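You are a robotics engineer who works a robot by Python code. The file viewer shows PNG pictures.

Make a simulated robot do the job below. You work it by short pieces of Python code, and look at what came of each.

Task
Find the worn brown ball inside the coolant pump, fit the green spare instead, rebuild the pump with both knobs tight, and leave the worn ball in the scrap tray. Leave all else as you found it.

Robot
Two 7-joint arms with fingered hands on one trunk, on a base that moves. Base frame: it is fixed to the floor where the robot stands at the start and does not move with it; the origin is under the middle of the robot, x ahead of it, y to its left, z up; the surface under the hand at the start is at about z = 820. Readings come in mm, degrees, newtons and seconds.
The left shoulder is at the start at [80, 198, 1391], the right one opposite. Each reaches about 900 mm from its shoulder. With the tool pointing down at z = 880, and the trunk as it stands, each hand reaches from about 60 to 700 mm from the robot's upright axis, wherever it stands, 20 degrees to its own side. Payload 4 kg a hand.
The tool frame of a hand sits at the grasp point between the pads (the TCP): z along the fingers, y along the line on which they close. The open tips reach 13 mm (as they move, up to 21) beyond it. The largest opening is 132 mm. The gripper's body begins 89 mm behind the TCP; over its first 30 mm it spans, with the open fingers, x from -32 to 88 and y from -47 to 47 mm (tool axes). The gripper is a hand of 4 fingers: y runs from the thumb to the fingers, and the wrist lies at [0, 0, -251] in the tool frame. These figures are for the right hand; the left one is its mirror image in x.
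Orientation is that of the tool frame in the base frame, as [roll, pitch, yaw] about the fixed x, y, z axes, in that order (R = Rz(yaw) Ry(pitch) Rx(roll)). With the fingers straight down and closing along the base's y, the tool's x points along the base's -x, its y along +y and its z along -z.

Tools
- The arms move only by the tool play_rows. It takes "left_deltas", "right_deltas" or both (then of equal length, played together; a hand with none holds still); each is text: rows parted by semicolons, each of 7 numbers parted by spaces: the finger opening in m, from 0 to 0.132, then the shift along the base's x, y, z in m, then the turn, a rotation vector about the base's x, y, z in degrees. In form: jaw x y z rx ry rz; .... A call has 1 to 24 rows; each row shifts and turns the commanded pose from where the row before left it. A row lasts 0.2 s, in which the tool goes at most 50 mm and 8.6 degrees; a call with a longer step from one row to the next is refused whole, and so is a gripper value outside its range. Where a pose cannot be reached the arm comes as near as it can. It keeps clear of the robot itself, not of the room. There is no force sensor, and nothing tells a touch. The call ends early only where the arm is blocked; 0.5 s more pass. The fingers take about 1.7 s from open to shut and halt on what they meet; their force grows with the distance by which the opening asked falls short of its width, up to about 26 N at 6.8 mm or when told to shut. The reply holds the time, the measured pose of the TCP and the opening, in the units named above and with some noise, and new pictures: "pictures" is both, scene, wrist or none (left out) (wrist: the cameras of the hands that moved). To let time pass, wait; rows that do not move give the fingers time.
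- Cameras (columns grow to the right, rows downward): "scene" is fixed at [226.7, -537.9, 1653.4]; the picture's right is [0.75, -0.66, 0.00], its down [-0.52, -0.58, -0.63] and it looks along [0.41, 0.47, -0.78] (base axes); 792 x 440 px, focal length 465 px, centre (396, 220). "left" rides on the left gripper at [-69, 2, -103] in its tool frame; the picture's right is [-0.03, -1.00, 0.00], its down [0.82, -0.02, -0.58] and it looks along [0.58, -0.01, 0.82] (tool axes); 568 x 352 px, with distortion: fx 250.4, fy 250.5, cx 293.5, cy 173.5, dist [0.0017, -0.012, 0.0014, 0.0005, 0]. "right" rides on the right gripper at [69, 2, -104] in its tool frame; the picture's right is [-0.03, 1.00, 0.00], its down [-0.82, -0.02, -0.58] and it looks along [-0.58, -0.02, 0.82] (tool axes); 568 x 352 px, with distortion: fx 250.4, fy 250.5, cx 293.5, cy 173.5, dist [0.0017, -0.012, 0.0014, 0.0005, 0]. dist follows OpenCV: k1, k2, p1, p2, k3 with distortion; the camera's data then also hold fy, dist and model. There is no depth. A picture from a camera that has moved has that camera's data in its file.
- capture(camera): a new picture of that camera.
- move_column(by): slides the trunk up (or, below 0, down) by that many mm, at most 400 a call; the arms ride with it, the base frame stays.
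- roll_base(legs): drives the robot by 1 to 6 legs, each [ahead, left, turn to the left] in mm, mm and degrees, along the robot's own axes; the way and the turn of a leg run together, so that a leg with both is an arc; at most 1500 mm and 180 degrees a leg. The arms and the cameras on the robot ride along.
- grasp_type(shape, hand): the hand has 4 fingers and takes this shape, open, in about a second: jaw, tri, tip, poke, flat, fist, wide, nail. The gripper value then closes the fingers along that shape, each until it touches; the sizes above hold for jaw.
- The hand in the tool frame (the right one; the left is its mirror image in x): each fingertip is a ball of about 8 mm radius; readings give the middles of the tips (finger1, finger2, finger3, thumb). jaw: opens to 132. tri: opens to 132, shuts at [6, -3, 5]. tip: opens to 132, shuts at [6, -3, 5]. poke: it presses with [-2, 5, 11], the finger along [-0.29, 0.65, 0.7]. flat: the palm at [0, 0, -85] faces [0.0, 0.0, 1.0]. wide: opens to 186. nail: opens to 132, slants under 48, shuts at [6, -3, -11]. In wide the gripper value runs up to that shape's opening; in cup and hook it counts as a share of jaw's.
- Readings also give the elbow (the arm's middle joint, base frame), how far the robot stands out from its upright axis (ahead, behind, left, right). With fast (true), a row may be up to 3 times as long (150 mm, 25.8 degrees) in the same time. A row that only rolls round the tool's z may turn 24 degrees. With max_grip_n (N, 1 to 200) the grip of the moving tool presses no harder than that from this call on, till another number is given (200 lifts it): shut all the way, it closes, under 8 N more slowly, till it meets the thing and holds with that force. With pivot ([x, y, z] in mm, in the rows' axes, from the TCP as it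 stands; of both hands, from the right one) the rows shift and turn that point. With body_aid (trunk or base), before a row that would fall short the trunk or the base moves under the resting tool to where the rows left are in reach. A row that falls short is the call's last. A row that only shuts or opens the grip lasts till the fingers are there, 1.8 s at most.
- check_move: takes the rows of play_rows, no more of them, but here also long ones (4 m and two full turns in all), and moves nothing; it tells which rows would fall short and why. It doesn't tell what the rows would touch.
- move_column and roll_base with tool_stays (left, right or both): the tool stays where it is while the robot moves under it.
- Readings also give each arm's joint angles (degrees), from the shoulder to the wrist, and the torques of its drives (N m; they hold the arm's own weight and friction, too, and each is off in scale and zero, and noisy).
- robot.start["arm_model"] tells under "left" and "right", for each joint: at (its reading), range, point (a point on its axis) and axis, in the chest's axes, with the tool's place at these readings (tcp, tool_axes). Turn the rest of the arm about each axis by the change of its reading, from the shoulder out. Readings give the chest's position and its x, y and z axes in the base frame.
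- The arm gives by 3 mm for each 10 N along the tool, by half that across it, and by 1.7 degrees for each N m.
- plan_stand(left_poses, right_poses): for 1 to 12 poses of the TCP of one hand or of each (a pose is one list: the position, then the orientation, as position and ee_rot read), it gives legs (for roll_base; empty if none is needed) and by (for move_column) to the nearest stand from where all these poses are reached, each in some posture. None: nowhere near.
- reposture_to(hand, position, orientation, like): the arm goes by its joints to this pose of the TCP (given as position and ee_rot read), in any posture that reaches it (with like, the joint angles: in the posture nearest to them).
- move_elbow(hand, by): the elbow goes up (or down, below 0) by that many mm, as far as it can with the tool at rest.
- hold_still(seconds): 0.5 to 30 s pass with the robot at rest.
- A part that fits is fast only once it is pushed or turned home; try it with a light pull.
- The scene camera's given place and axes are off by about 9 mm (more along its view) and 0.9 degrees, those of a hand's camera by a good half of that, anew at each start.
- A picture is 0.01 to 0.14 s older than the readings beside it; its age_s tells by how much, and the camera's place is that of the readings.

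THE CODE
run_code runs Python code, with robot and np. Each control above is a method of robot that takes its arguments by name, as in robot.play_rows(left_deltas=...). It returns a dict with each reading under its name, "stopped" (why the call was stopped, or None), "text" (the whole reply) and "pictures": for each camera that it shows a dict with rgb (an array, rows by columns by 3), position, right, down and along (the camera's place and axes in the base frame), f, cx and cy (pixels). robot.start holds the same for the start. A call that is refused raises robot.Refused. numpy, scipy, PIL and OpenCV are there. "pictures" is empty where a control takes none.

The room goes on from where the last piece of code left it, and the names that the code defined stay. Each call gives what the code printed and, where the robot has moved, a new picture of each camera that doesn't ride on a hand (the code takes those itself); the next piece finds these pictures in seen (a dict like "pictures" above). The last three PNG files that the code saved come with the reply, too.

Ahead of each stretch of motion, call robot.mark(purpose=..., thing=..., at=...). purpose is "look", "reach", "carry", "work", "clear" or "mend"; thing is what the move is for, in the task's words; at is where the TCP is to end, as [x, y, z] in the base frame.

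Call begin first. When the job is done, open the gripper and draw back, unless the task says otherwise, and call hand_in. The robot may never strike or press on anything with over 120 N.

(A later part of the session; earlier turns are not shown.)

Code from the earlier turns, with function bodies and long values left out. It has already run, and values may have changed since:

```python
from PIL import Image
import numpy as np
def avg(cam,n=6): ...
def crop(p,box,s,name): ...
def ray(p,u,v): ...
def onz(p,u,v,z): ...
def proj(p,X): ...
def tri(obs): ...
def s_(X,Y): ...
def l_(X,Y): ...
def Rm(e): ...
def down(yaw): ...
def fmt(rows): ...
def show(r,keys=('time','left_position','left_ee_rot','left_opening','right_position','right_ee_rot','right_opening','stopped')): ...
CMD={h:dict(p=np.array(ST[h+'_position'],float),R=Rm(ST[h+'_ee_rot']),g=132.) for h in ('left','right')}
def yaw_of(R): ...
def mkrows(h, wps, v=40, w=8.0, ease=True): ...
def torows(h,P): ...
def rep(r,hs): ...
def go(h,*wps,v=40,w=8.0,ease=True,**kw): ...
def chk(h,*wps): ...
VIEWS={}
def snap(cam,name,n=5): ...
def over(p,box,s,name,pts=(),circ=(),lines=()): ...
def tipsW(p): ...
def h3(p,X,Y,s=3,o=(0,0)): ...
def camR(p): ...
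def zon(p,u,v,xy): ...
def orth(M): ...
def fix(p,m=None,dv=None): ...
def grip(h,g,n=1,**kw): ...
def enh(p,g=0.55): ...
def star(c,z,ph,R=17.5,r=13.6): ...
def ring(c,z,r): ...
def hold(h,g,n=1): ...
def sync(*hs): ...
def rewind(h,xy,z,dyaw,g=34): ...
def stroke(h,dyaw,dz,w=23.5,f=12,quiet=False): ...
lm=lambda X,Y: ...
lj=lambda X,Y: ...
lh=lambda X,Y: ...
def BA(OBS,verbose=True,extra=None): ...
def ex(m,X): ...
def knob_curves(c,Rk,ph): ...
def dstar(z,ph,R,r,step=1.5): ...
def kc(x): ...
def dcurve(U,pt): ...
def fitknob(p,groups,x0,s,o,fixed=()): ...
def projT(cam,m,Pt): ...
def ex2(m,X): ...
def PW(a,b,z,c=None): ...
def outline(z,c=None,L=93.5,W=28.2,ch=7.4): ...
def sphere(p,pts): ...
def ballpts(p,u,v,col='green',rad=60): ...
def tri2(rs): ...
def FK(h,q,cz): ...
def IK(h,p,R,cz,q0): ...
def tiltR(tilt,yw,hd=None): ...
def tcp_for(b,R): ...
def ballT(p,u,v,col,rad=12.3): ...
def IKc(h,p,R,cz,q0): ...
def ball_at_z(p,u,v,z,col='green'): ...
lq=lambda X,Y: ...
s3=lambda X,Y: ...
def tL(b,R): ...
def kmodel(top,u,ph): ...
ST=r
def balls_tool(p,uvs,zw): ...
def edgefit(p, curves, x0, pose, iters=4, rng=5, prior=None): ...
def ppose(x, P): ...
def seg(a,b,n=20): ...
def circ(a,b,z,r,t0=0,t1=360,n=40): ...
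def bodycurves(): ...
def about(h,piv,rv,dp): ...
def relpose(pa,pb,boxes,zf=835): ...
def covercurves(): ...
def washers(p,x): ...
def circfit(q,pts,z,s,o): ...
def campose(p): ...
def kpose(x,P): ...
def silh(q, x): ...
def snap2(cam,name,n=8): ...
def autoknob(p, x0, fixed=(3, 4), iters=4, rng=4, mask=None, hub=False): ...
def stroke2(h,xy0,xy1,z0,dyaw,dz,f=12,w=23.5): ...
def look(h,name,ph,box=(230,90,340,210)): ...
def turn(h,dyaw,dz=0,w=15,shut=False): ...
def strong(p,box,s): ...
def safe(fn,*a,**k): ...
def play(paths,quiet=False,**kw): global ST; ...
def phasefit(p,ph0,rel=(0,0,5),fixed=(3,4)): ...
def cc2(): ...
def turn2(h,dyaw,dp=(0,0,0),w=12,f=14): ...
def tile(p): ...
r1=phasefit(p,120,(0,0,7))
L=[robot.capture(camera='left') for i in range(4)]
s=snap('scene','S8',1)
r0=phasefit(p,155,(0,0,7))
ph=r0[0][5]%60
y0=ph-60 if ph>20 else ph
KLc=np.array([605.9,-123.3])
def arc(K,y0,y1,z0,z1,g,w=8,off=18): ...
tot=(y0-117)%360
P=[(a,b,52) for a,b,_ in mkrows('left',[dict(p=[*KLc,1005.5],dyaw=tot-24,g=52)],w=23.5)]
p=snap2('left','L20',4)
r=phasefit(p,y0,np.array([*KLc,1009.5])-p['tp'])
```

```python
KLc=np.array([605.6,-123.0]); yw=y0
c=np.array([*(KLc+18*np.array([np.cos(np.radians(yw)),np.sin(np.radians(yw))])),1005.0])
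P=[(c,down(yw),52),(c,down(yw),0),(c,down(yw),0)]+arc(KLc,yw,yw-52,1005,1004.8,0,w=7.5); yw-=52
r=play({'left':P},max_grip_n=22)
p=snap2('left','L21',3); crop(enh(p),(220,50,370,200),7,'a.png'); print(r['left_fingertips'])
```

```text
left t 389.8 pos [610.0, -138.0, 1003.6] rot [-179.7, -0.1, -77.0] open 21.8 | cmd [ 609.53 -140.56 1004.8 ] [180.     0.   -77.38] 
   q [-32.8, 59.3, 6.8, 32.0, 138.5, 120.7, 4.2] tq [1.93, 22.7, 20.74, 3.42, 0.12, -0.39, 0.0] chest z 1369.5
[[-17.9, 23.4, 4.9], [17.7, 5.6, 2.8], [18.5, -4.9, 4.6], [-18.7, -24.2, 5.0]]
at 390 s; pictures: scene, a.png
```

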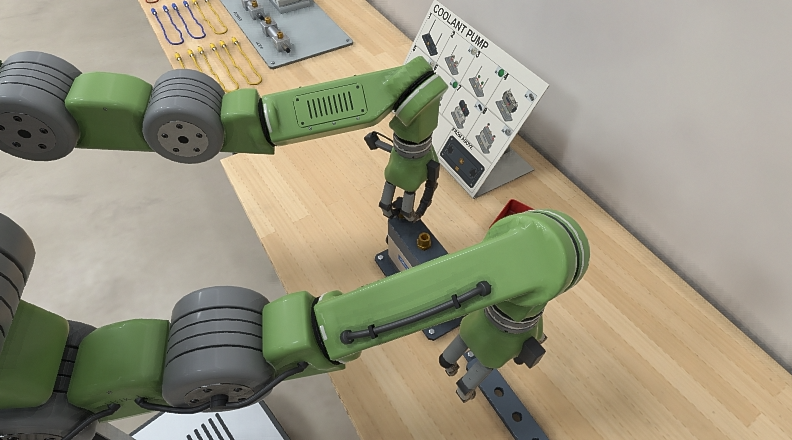

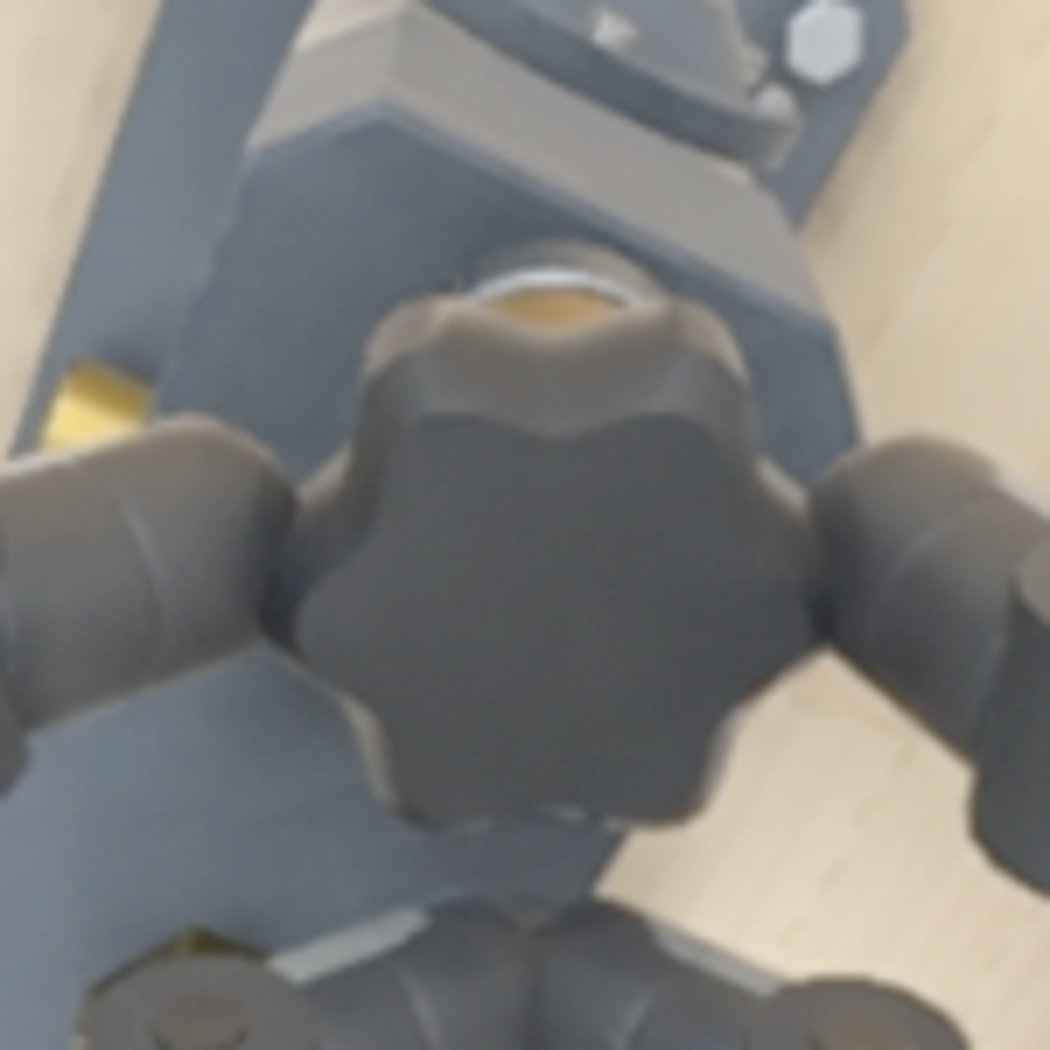

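```python
grip('left',48,quiet=True)
p=snap2('left','L22',3); r=phasefit(p,-44,np.array([*KLc,1009.5])-p['tp']); print(r, p['tR'].inv().apply(r[0][:3]-p['tp']))
c=np.array([606.0,-123.3,1005.8])
go('left',dict(p=c,g=42),v=8,quiet=True)
p=snap2('left','L23',3); r=phasefit(p,-44,(0,0,4)); print(r, r[0][:3]-p['tp']); crop(enh(p),(240,90,350,210),8,'a.png')
```

```text
(array([ 606.18, -122.  , 1008.12,    0.  ,   -0.  ,  -44.81]), np.float64(0.2797614481386869), 223) [-16.37  -0.15  -3.31]
(array([ 606.93, -122.48, 1008.25,    0.  ,    0.  ,  -44.44]), np.float64(0.27311183415259555), 217) [ 0.84 -0.84  4.75]
at 393 s; pictures: scene, a.png
```

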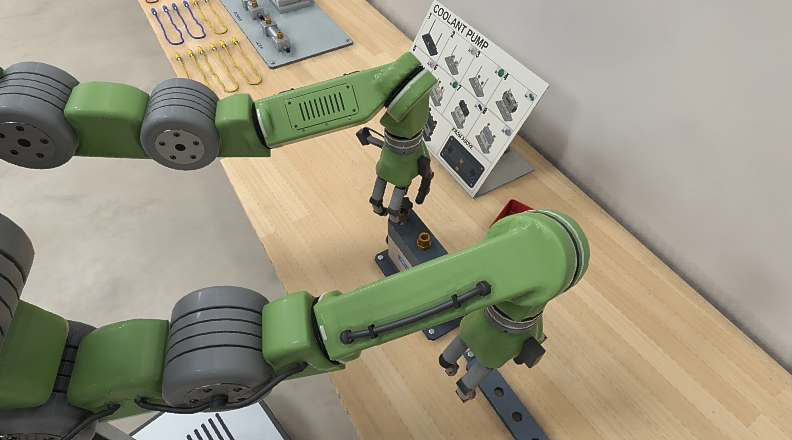

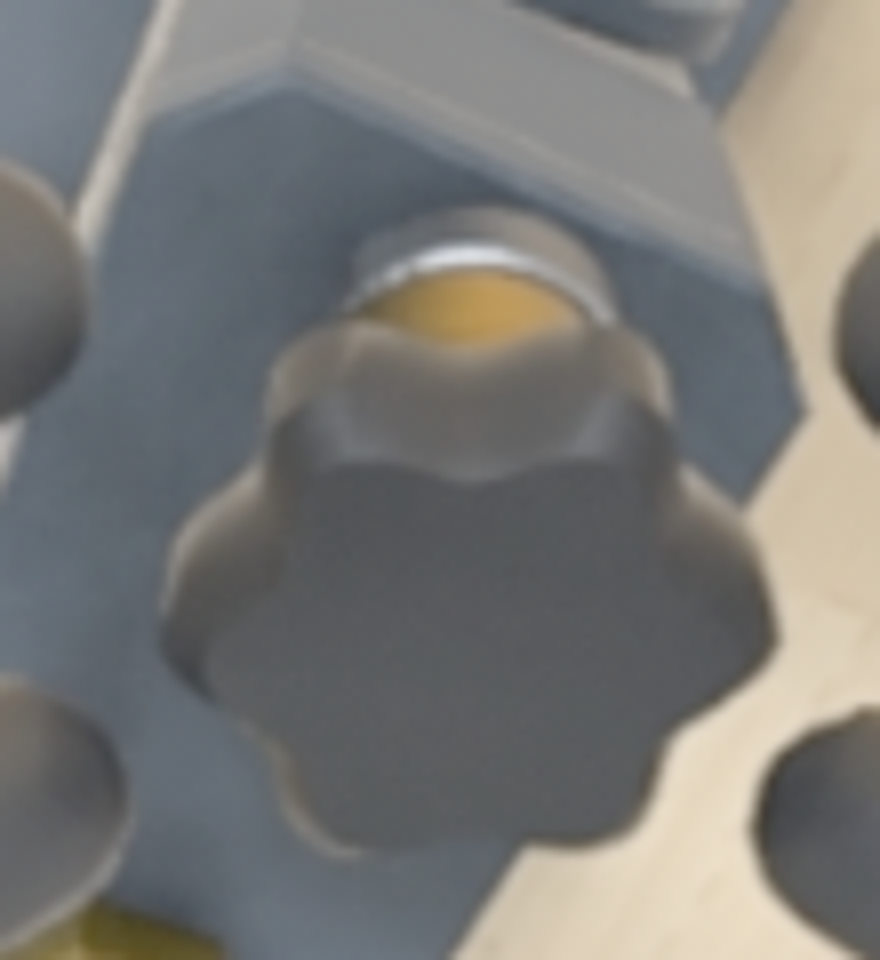

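```python
def turn3(dyaw,dp=(0,0,0),g=8,w=6,pre=0):
    P=hold('left',g,pre)+[(a,b,g) for a,b,_ in mkrows('left',[dict(p=CMD['left']['p']+np.array(dp),dyaw=dyaw)],w=w)]
    r=play({'left':P},max_grip_n=200); print(r['left_fingertips']); return r
c=CMD['left']['p']+[0.6,-0.5,0]
play({'left':[(c,CMD['left']['R'],42),(c,CMD['left']['R'],8),(c,CMD['left']['R'],8)]},max_grip_n=200,quiet=True)
r=turn3(-30)
p=snap2('left','L24',3); crop(enh(p,0.45),(240,90,350,210),8,'a.png')
```

```text
left t 396.0 pos [606.3, -122.0, 1003.2] rot [180.0, 0.0, -106.5] open 18.6 | cmd [ 606.6 -123.8 1005.8] [-180.      0.   -107.38] 
   q [-31.6, 52.3, 15.4, 32.6, 136.3, 124.6, -28.8] tq [2.25, 27.52, 26.03, 5.99, -0.09, -1.17, 0.06] chest z 1370.5
[[-18.1, 14.5, 4.6], [18.4, 13.3, 3.6], [17.6, -14.9, 3.7], [-19.5, -11.9, 2.6]]
at 396 s; pictures: scene, a.png
```

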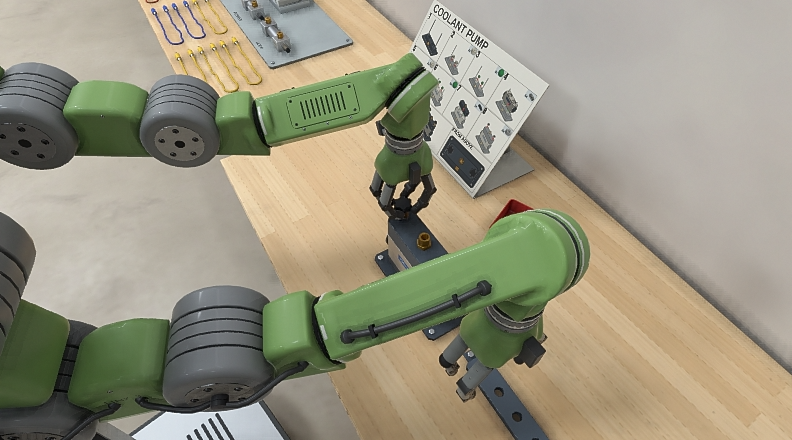

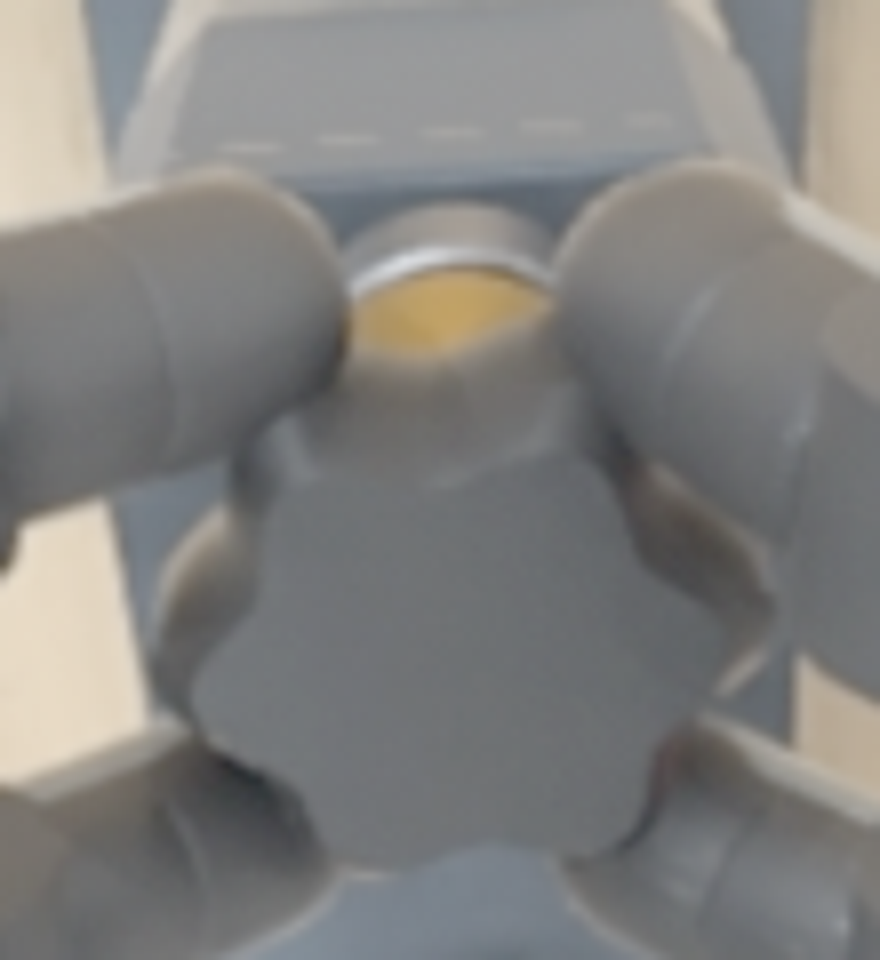

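```python
r=turn3(-22,(0,0,-1.8))
p=snap2('left','L25',3); crop(enh(p,0.45),(240,90,350,210),8,'a.png')
```

```text
left t 397.5 pos [606.2, -122.1, 1001.6] rot [-179.8, -0.1, -128.6] open 17.8 | cmd [ 606.6 -123.8 1004. ] [ 180.      0.   -129.38] 
   q [-31.5, 52.2, 17.3, 29.8, 137.6, 122.8, -49.8] tq [2.8, 26.86, 25.45, 6.03, -0.3, -2.29, -0.15] chest z 1370.5
[[-18.2, 14.6, 4.2], [18.4, 13.3, 3.6], [17.6, -14.9, 3.7], [-20.5, -12.7, 1.9]]
at 397 s; pictures: scene, a.png
```

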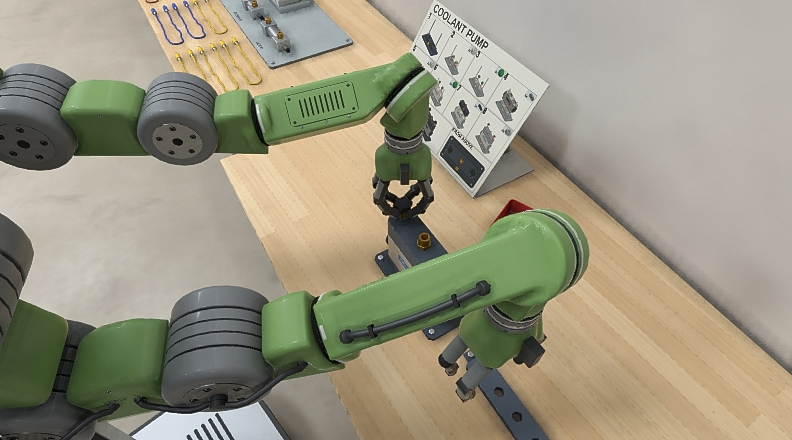

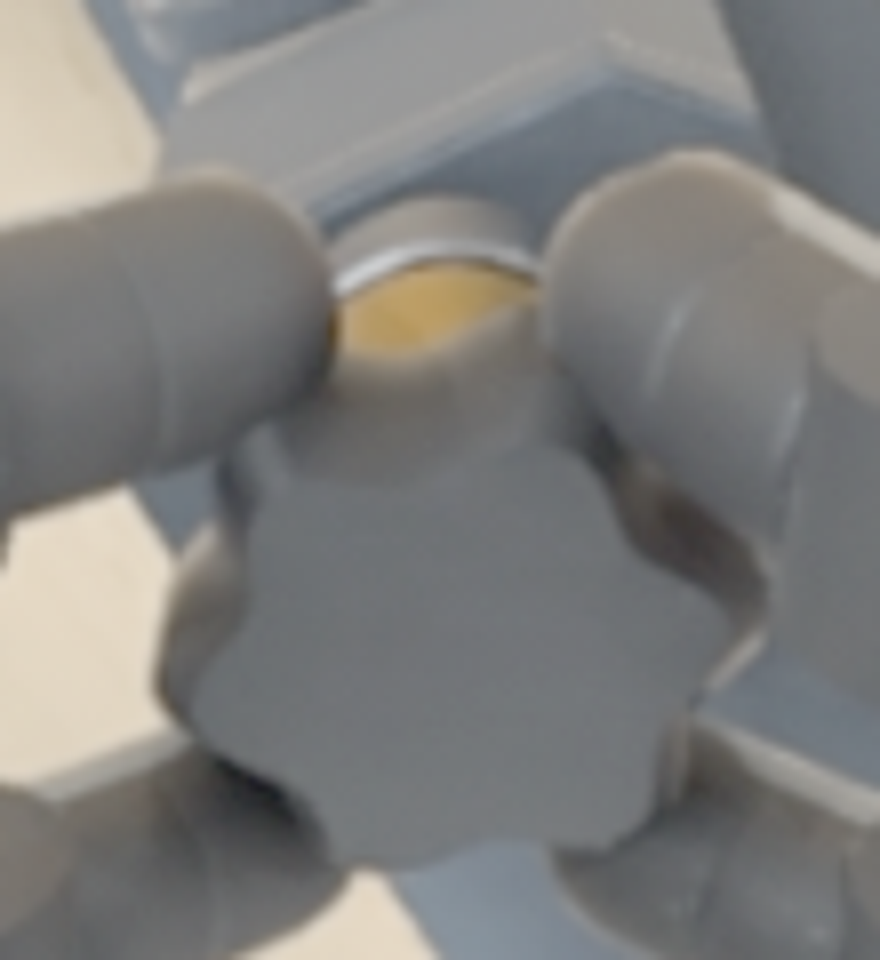

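```python
r=turn3(-24,(-0.3,0,-1.2))
p=snap2('left','L26',3); crop(enh(p,0.45),(240,90,350,210),8,'a.png')
```

```text
left t 398.8 pos [604.0, -119.8, 1001.5] rot [-179.7, 0.1, -152.4] open 16.4 | cmd [ 606.3 -123.8 1002.8] [ 180.      0.   -153.38] 
   q [-31.5, 51.1, 20.2, 27.1, 138.5, 121.4, -72.8] tq [2.41, 27.44, 25.95, 5.79, -0.18, -2.49, -0.22] chest z 1370.1
[[-17.8, 16.4, 4.2], [18.7, 10.3, 2.8], [18.3, -11.9, 3.2], [-21.5, -10.1, 1.6]]
at 399 s; pictures: scene, a.png
```

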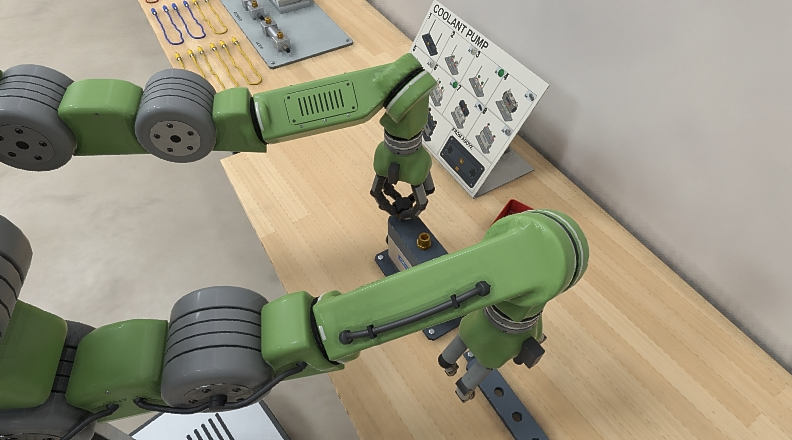

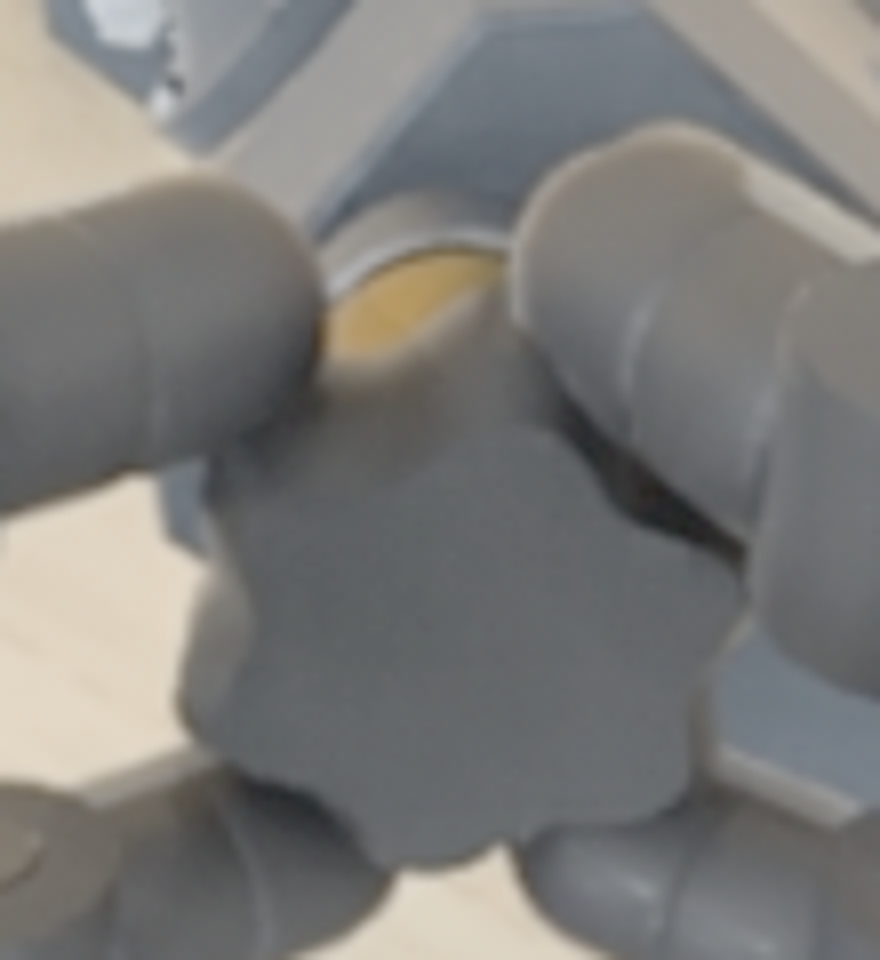

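```python
r=turn3(-22,(-0.3,0.4,-0.3))
p=snap2('left','L27',3); crop(enh(p,0.45),(240,90,350,210),8,'a.png')
```

```text
left t 400.2 pos [604.6, -121.3, 1002.0] rot [-179.9, -0.1, -174.1] open 15.8 | cmd [ 606.  -123.4 1002.5] [ 180.      0.   -175.38] 
   q [-31.5, 51.2, 22.2, 23.8, 139.4, 119.9, -93.5] tq [1.38, 27.0, 25.67, 6.23, 0.11, -2.46, -0.23] chest z 1370.1
[[-18.0, 14.6, 2.6], [18.0, 8.0, 2.5], [18.3, -11.9, 3.2], [-22.2, -8.3, 1.9]]
at 400 s; pictures: scene, a.png
```

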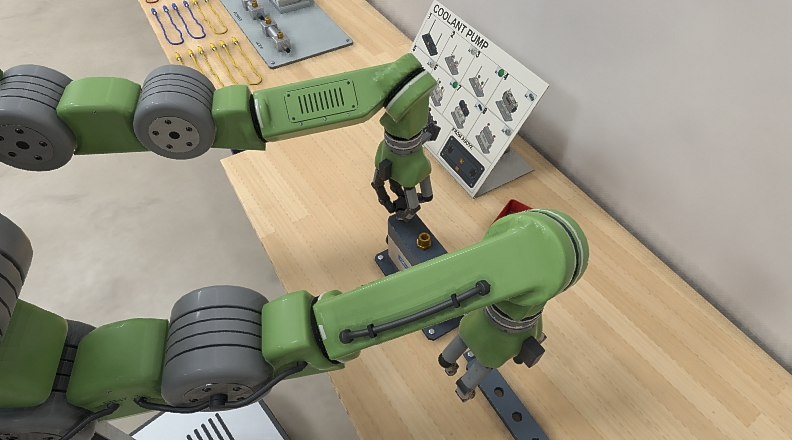

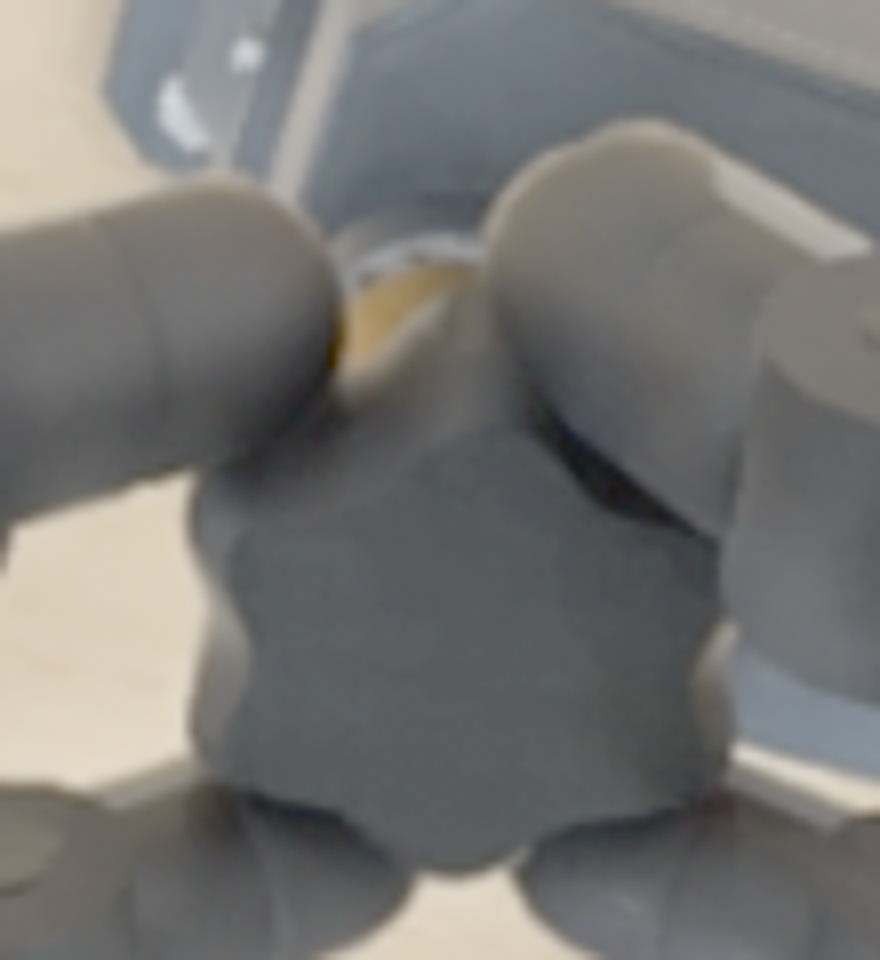

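```python
r=turn3(-22,(0,0.5,-0.2))
p=snap2('left','L28',3); crop(enh(p,0.45),(240,90,350,210),8,'a.png')
```

```text
left t 401.7 pos [603.8, -120.4, 1001.8] rot [-179.8, 0.0, 164.3] open 13.4 | cmd [ 606.  -122.9 1002.3] [-180.      0.    162.62] 
   q [-31.4, 50.7, 24.7, 20.8, 140.4, 118.2, -114.4] tq [1.1, 28.29, 27.07, 6.38, 0.21, -3.21, -0.29] chest z 1370.9
[[-18.0, 14.6, 2.6], [17.9, 4.3, 1.8], [18.3, -11.9, 3.2], [-24.4, -4.9, 0.9]]
at 402 s; pictures: scene, a.png
```

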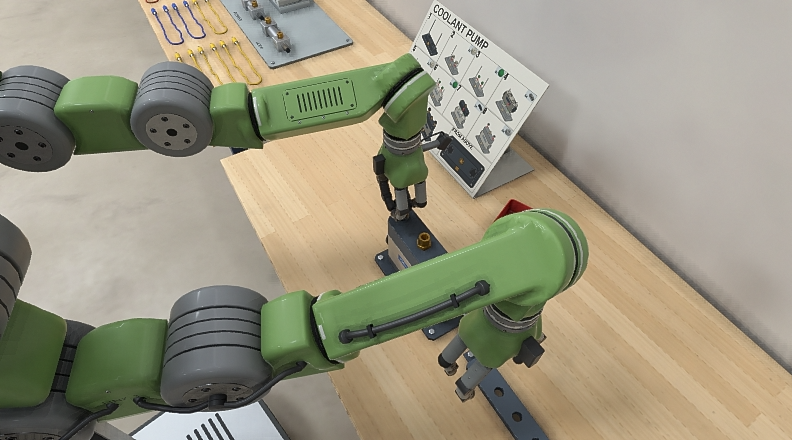

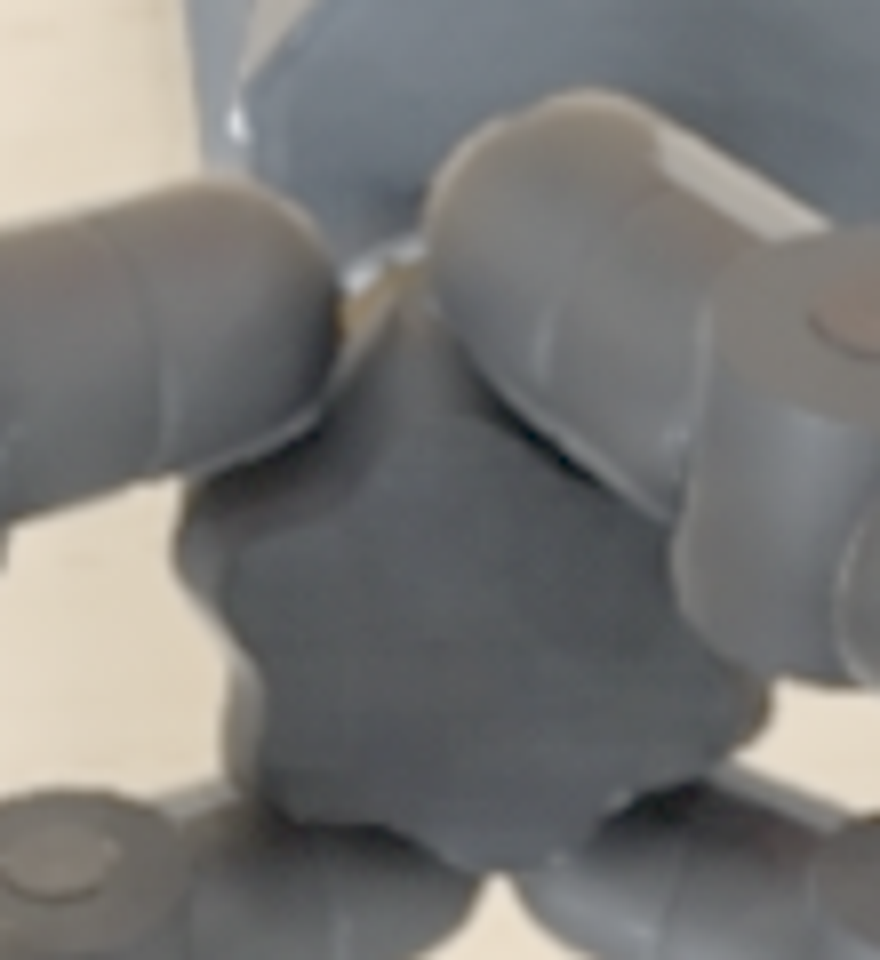

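```python
o=(240,90)
D={'L26':([(250,640),(255,560),(430,465),(520,425),(570,445),(630,520),(730,565),(690,690)],[(178,700),(330,810),(380,860),(430,870),(500,840),(660,815),(697,780),(745,600),(210,560)],-102),
   'L27':([(232,550),(250,660),(420,465),(490,428),(540,440),(600,510),(692,670)],[(190,510),(210,600),(192,730),(240,788),(345,812),(450,875),(540,835),(680,805),(733,750),(730,650)],-116),
   'L28':([(225,575),(280,535),(350,500),(400,425),(440,415),(262,700),(262,780)],[(172,550),(225,650),(222,760),(300,820),(390,828),(500,872),(620,800),(730,760),(772,700)],-127)}
for n,(t,w_,ph) in D.items():
    v=VIEWS[n]; r=fitknob(v,[((0,),t),((1,),w_)],[*(v['tp']+[0,0,6]),0,0,ph],8,o,fixed=(3,4)); print(n,r,r[0][5]%60)
v=VIEWS['L28']; over(enh(fix(v),0.45),(240,90,350,210),8,'a.png',lines=kc(r[0])[:2])
for n in ('Lb','Lc'):
    v=VIEWS[n]; print(n,phasefit(v,50,np.array([606,-121,1009])-v['tp']))
```

```text
L26 (array([ 606.12, -121.28, 1009.05,    0.  ,    0.  , -101.62]), np.float64(0.7079947593349353)) 18.382900955470348
L27 (array([ 604.94, -121.74, 1008.78,    0.  ,   -0.  , -116.14]), np.float64(0.36037831902106326)) 3.8574333426984992
L28 (array([ 605.27, -121.38, 1008.75,    0.  ,    0.  , -124.43]), np.float64(0.4506305373120919)) 55.57443085071425
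Lb (array([ 603.94, -119.37, 1005.8 ,   -0.  ,   -0.  ,   49.29]), np.float64(0.2925213855797182), 233)
Lc (array([ 606.3 , -120.59, 1009.44,    0.  ,    0.  ,   49.19]), np.float64(0.14179423852958067), 224)
at 402 s; pictures: a.png
```

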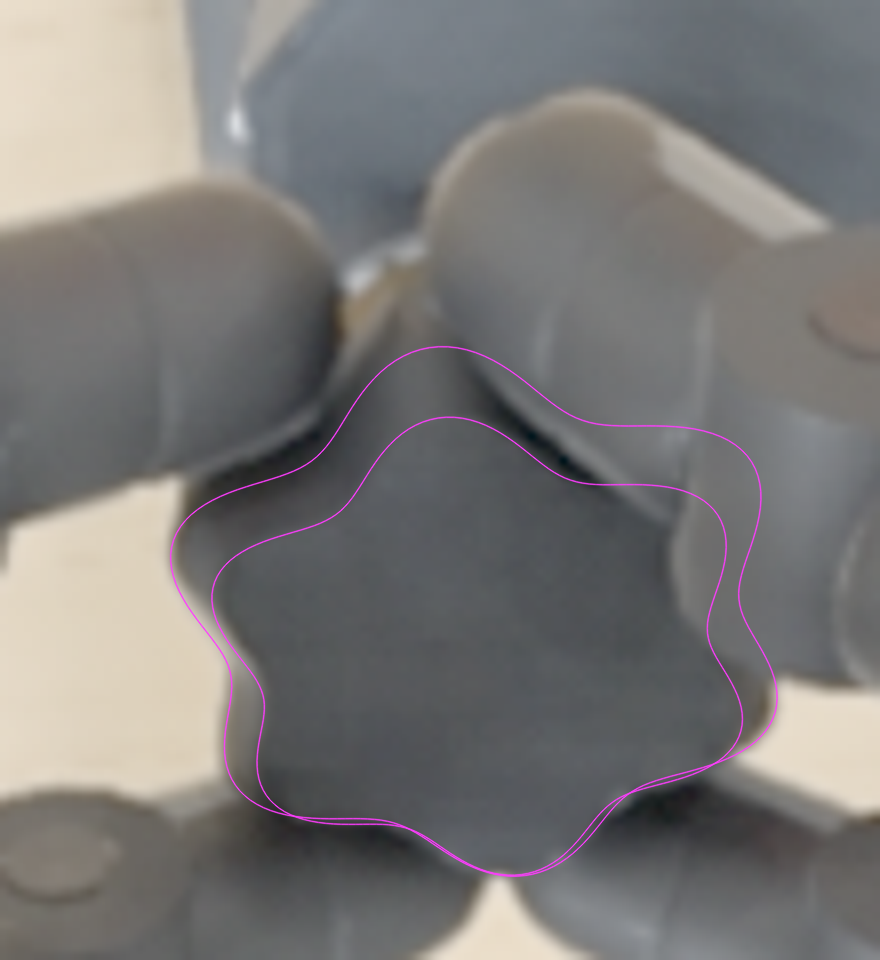

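```python
r=turn3(-14,(0,0.4,-0.6),g=3.5,w=4)
p=snap2('left','L29',3); crop(enh(p,0.45),(240,90,350,210),8,'a.png')
```

```text
left t 403.2 pos [604.4, -117.8, 1000.4] rot [-179.8, -0.3, 150.0] open 11.8 | cmd [ 606.  -122.5 1001.7] [-180.      0.    148.62] 
   q [-31.4, 51.1, 25.8, 18.2, 140.8, 117.1, -128.2] tq [0.08, 28.05, 27.29, 8.06, 0.56, -2.42, -0.36] chest z 1369.6
[[-18.0, 14.6, 2.6], [18.3, 2.5, 1.0], [17.9, -12.4, 2.1], [-25.4, -3.0, 0.3]]
at 403 s; pictures: scene, a.png
```

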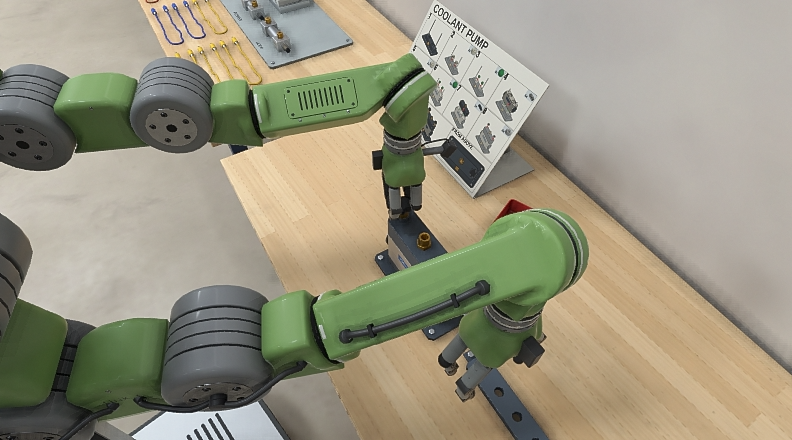

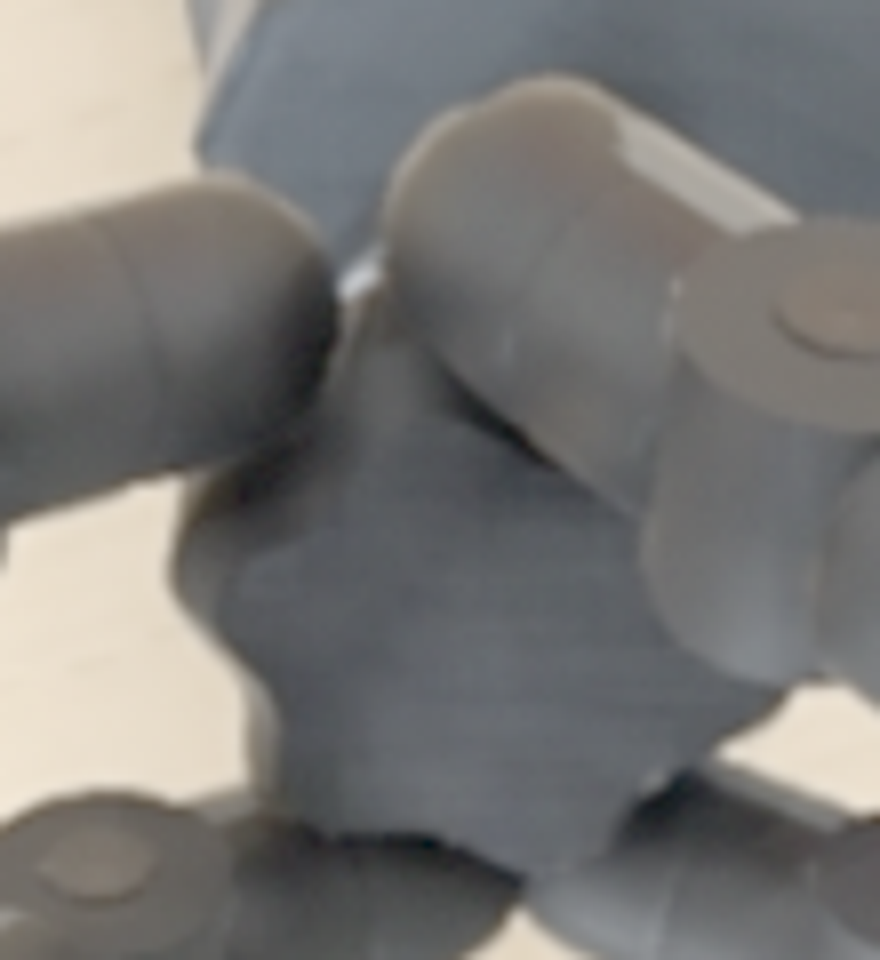

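```python
v=VIEWS['L29']; r=fitknob(v,[((0,),[(222,590),(285,550),(280,720),(275,790)]),((1,),[(170,575),(200,625),(245,690),(248,770),(320,830),(430,838),(530,878),(610,850),(640,795),(720,750),(785,695)])],[*(v['tp']+[0,0,7]),0,0,-131],8,o,fixed=(3,4)); print(r,r[0][5]%60)
over(enh(fix(v),0.45),(240,90,350,210),8,'a.png',lines=kc(r[0])[:2])
```

```text
(array([ 605.21, -120.77, 1009.16,    0.  ,    0.  , -133.87]), np.float64(0.4851925663025566)) 46.130675276335296
at 403 s; pictures: a.png
```

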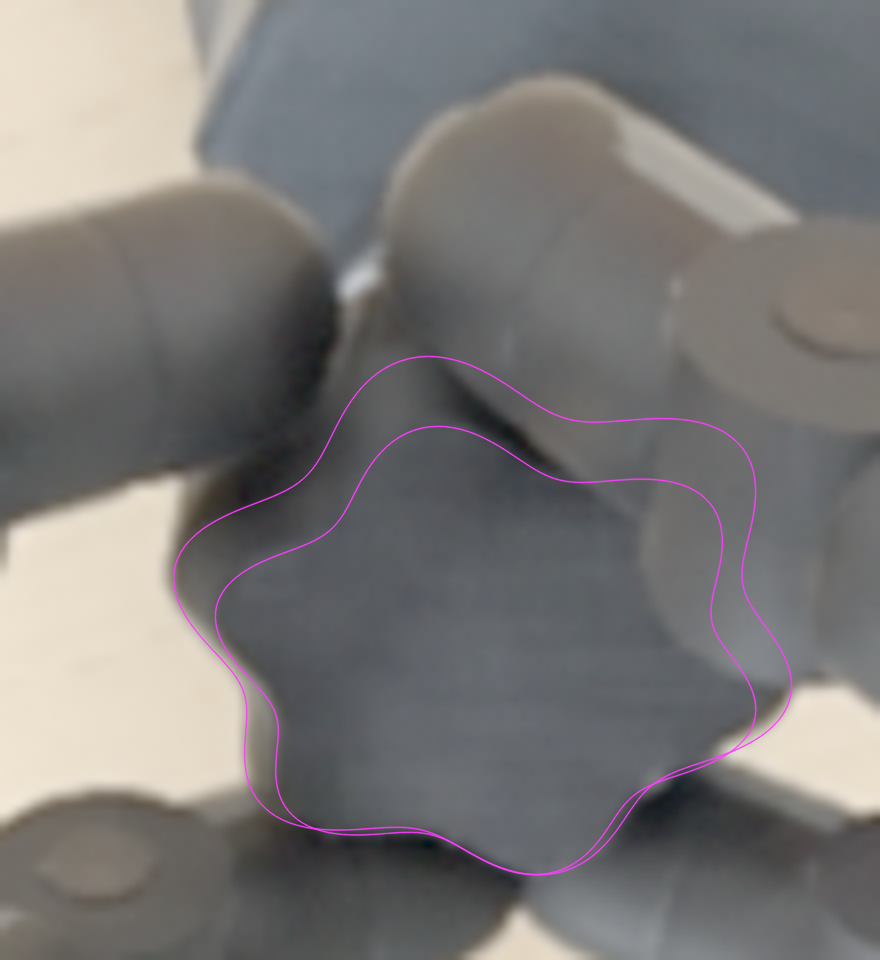

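```python
r=turn3(-14,(0.2,0.8,-0.8),g=3.5,w=4)
p=snap2('left','L30',3); crop(enh(p,0.45),(240,90,350,210),8,'a.png')
```

```text
left t 404.6 pos [605.7, -117.3, 999.3] rot [-180.0, -0.5, 136.2] open 10.8 | cmd [ 606.2 -121.7 1000.9] [-180.      0.    134.62] 
   q [-31.4, 51.9, 26.2, 15.7, 141.4, 115.7, -141.1] tq [0.41, 27.3, 26.73, 6.55, 0.86, -2.43, -0.27] chest z 1369.6
[[-18.0, 14.6, 2.6], [17.2, 0.1, 0.1], [18.4, -11.0, 1.5], [-24.3, -0.6, -0.6]]
at 405 s; pictures: scene, a.png
```

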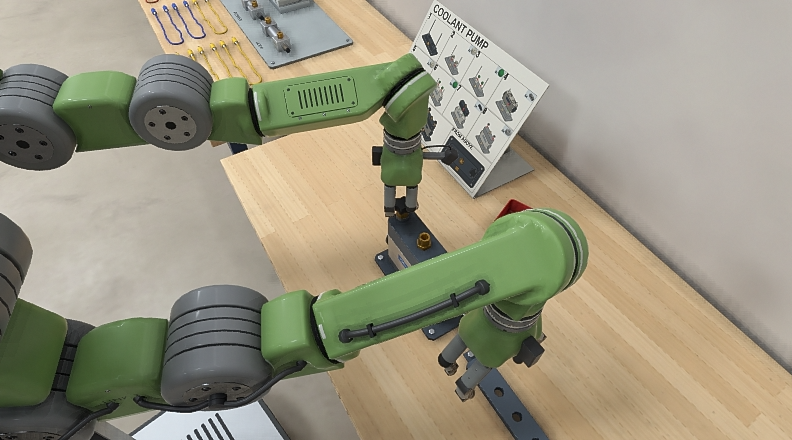

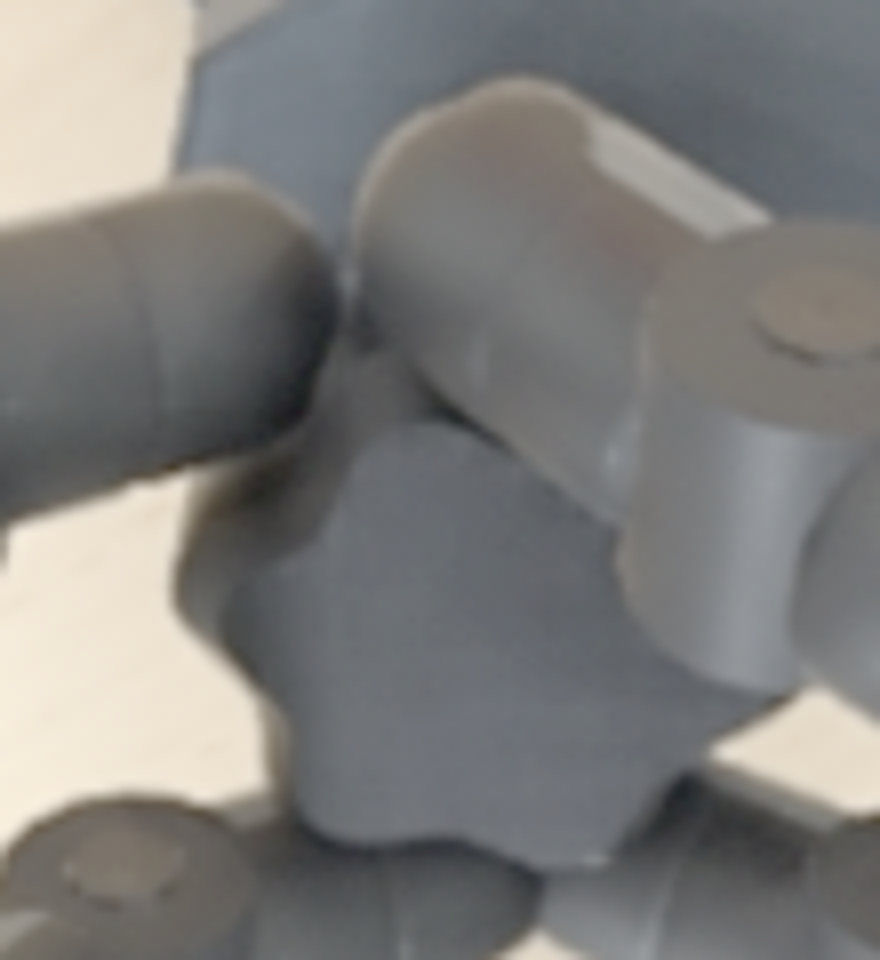

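```python
v=VIEWS['L30']; r=fitknob(v,[((0,),[(222,620),(260,575),(322,535),(355,455),(420,422),(292,740),(297,800)]),((1,),[(173,595),(210,645),(262,710),(272,780),(340,843),(450,840),(540,865),(610,855),(655,800),(715,748),(795,698)])],[*(v['tp']+[0,0,7]),0,0,-140],8,o,fixed=(3,4)); print(r,r[0][5]%60)
over(enh(fix(v),0.45),(240,90,350,210),8,'a.png',lines=kc(r[0])[:2])
```

```text
(array([ 604.92, -121.18, 1008.89,    0.  ,    0.01, -141.89]), np.float64(0.49384896377544213)) 38.11243099652381
at 405 s; pictures: a.png
```

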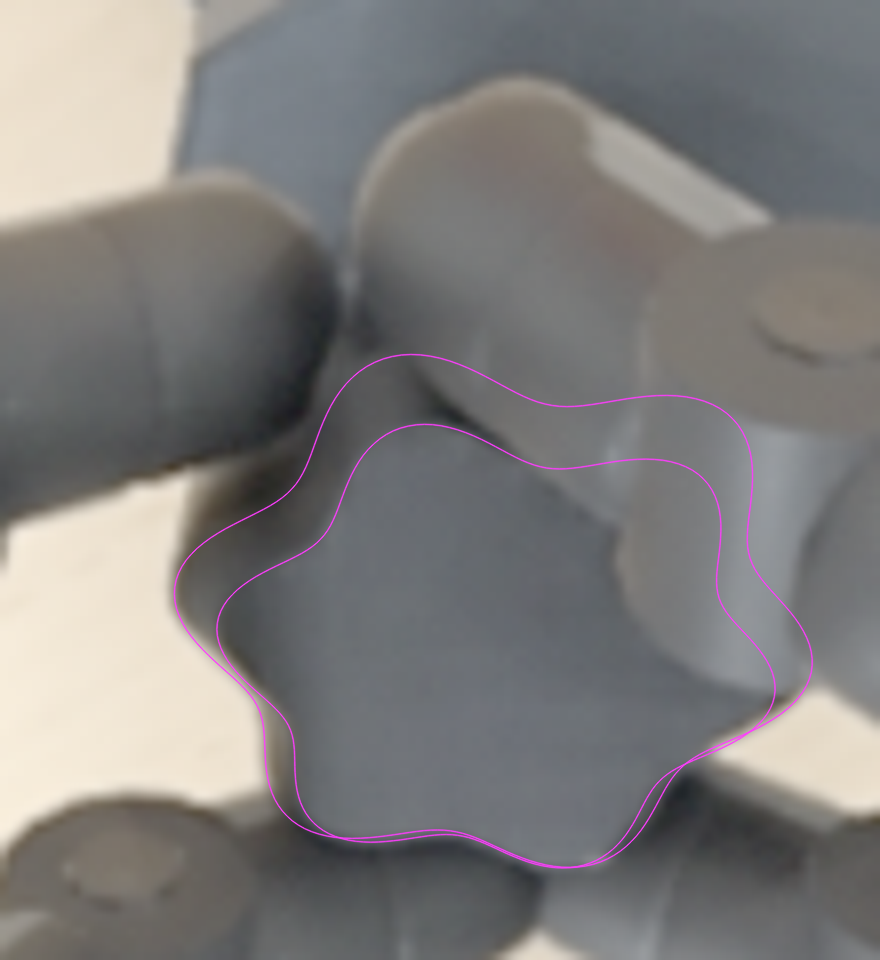

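```python
r=grip('left',17,n=2); print(r['left_fingertips'])
p=snap2('left','L31',2); crop(enh(p,0.45),(240,90,350,210),8,'a.png')
```

```text
left t 407.3 pos [607.0, -121.6, 1002.9] rot [-179.7, -0.1, 135.1] open 18.7 | cmd [ 606.2 -121.7 1000.9] [-180.      0.    134.62] 
   q [-31.3, 51.9, 26.6, 15.8, 141.9, 115.5, -142.4] tq [3.01, 19.15, 19.26, 1.86, -0.43, -0.3, 0.17] chest z 1370.3
[[-17.8, 14.2, 4.6], [18.5, 16.8, 5.2], [17.8, -15.4, 4.7], [-18.8, -17.1, 4.2]]
at 407 s; pictures: scene, a.png
```

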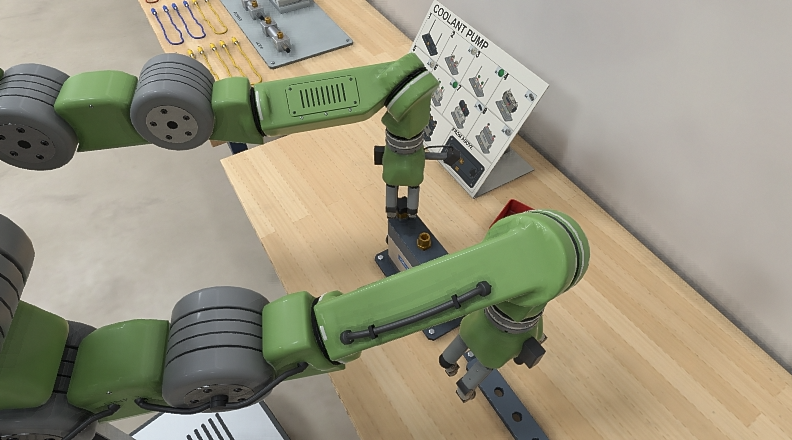

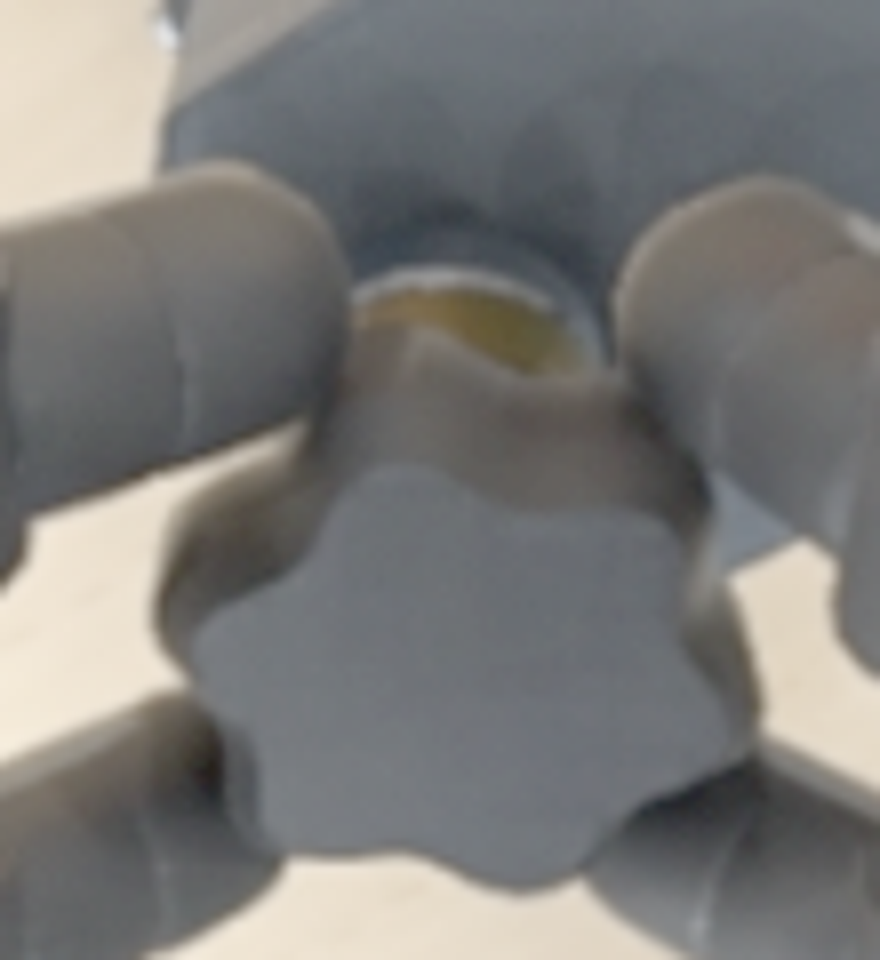

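```python
rewind('left',(606.0,-123.3),1005.3,140,g=36)
p=snap2('left','L32',4); r=phasefit(p,-85,(0,0,4)); print(r, r[0][5]%60, r[0][:3]-p['tp']); crop(enh(p),(240,90,350,210),8,'a.png'); rep(ST,['left'])
```

```text
(array([ 606.53, -122.1 , 1007.31,    0.  ,   -0.  ,  -86.3 ]), np.float64(0.2995045837014174), 217) 33.696161275421304 [-1.12 -1.09  4.65]
left t 410.9 pos [606.9, -122.0, 1003.4] rot [-179.9, 0.1, -85.1] open 37.7 | cmd [ 606.  -123.3 1005.3] [-180.      0.    -85.38] 
   q [-31.5, 54.1, 11.6, 35.1, 135.8, 125.3, -8.0] tq [2.33, 20.28, 19.02, 2.15, -0.08, -0.58, 0.3] chest z 1370.0
at 411 s; pictures: scene, a.png
```

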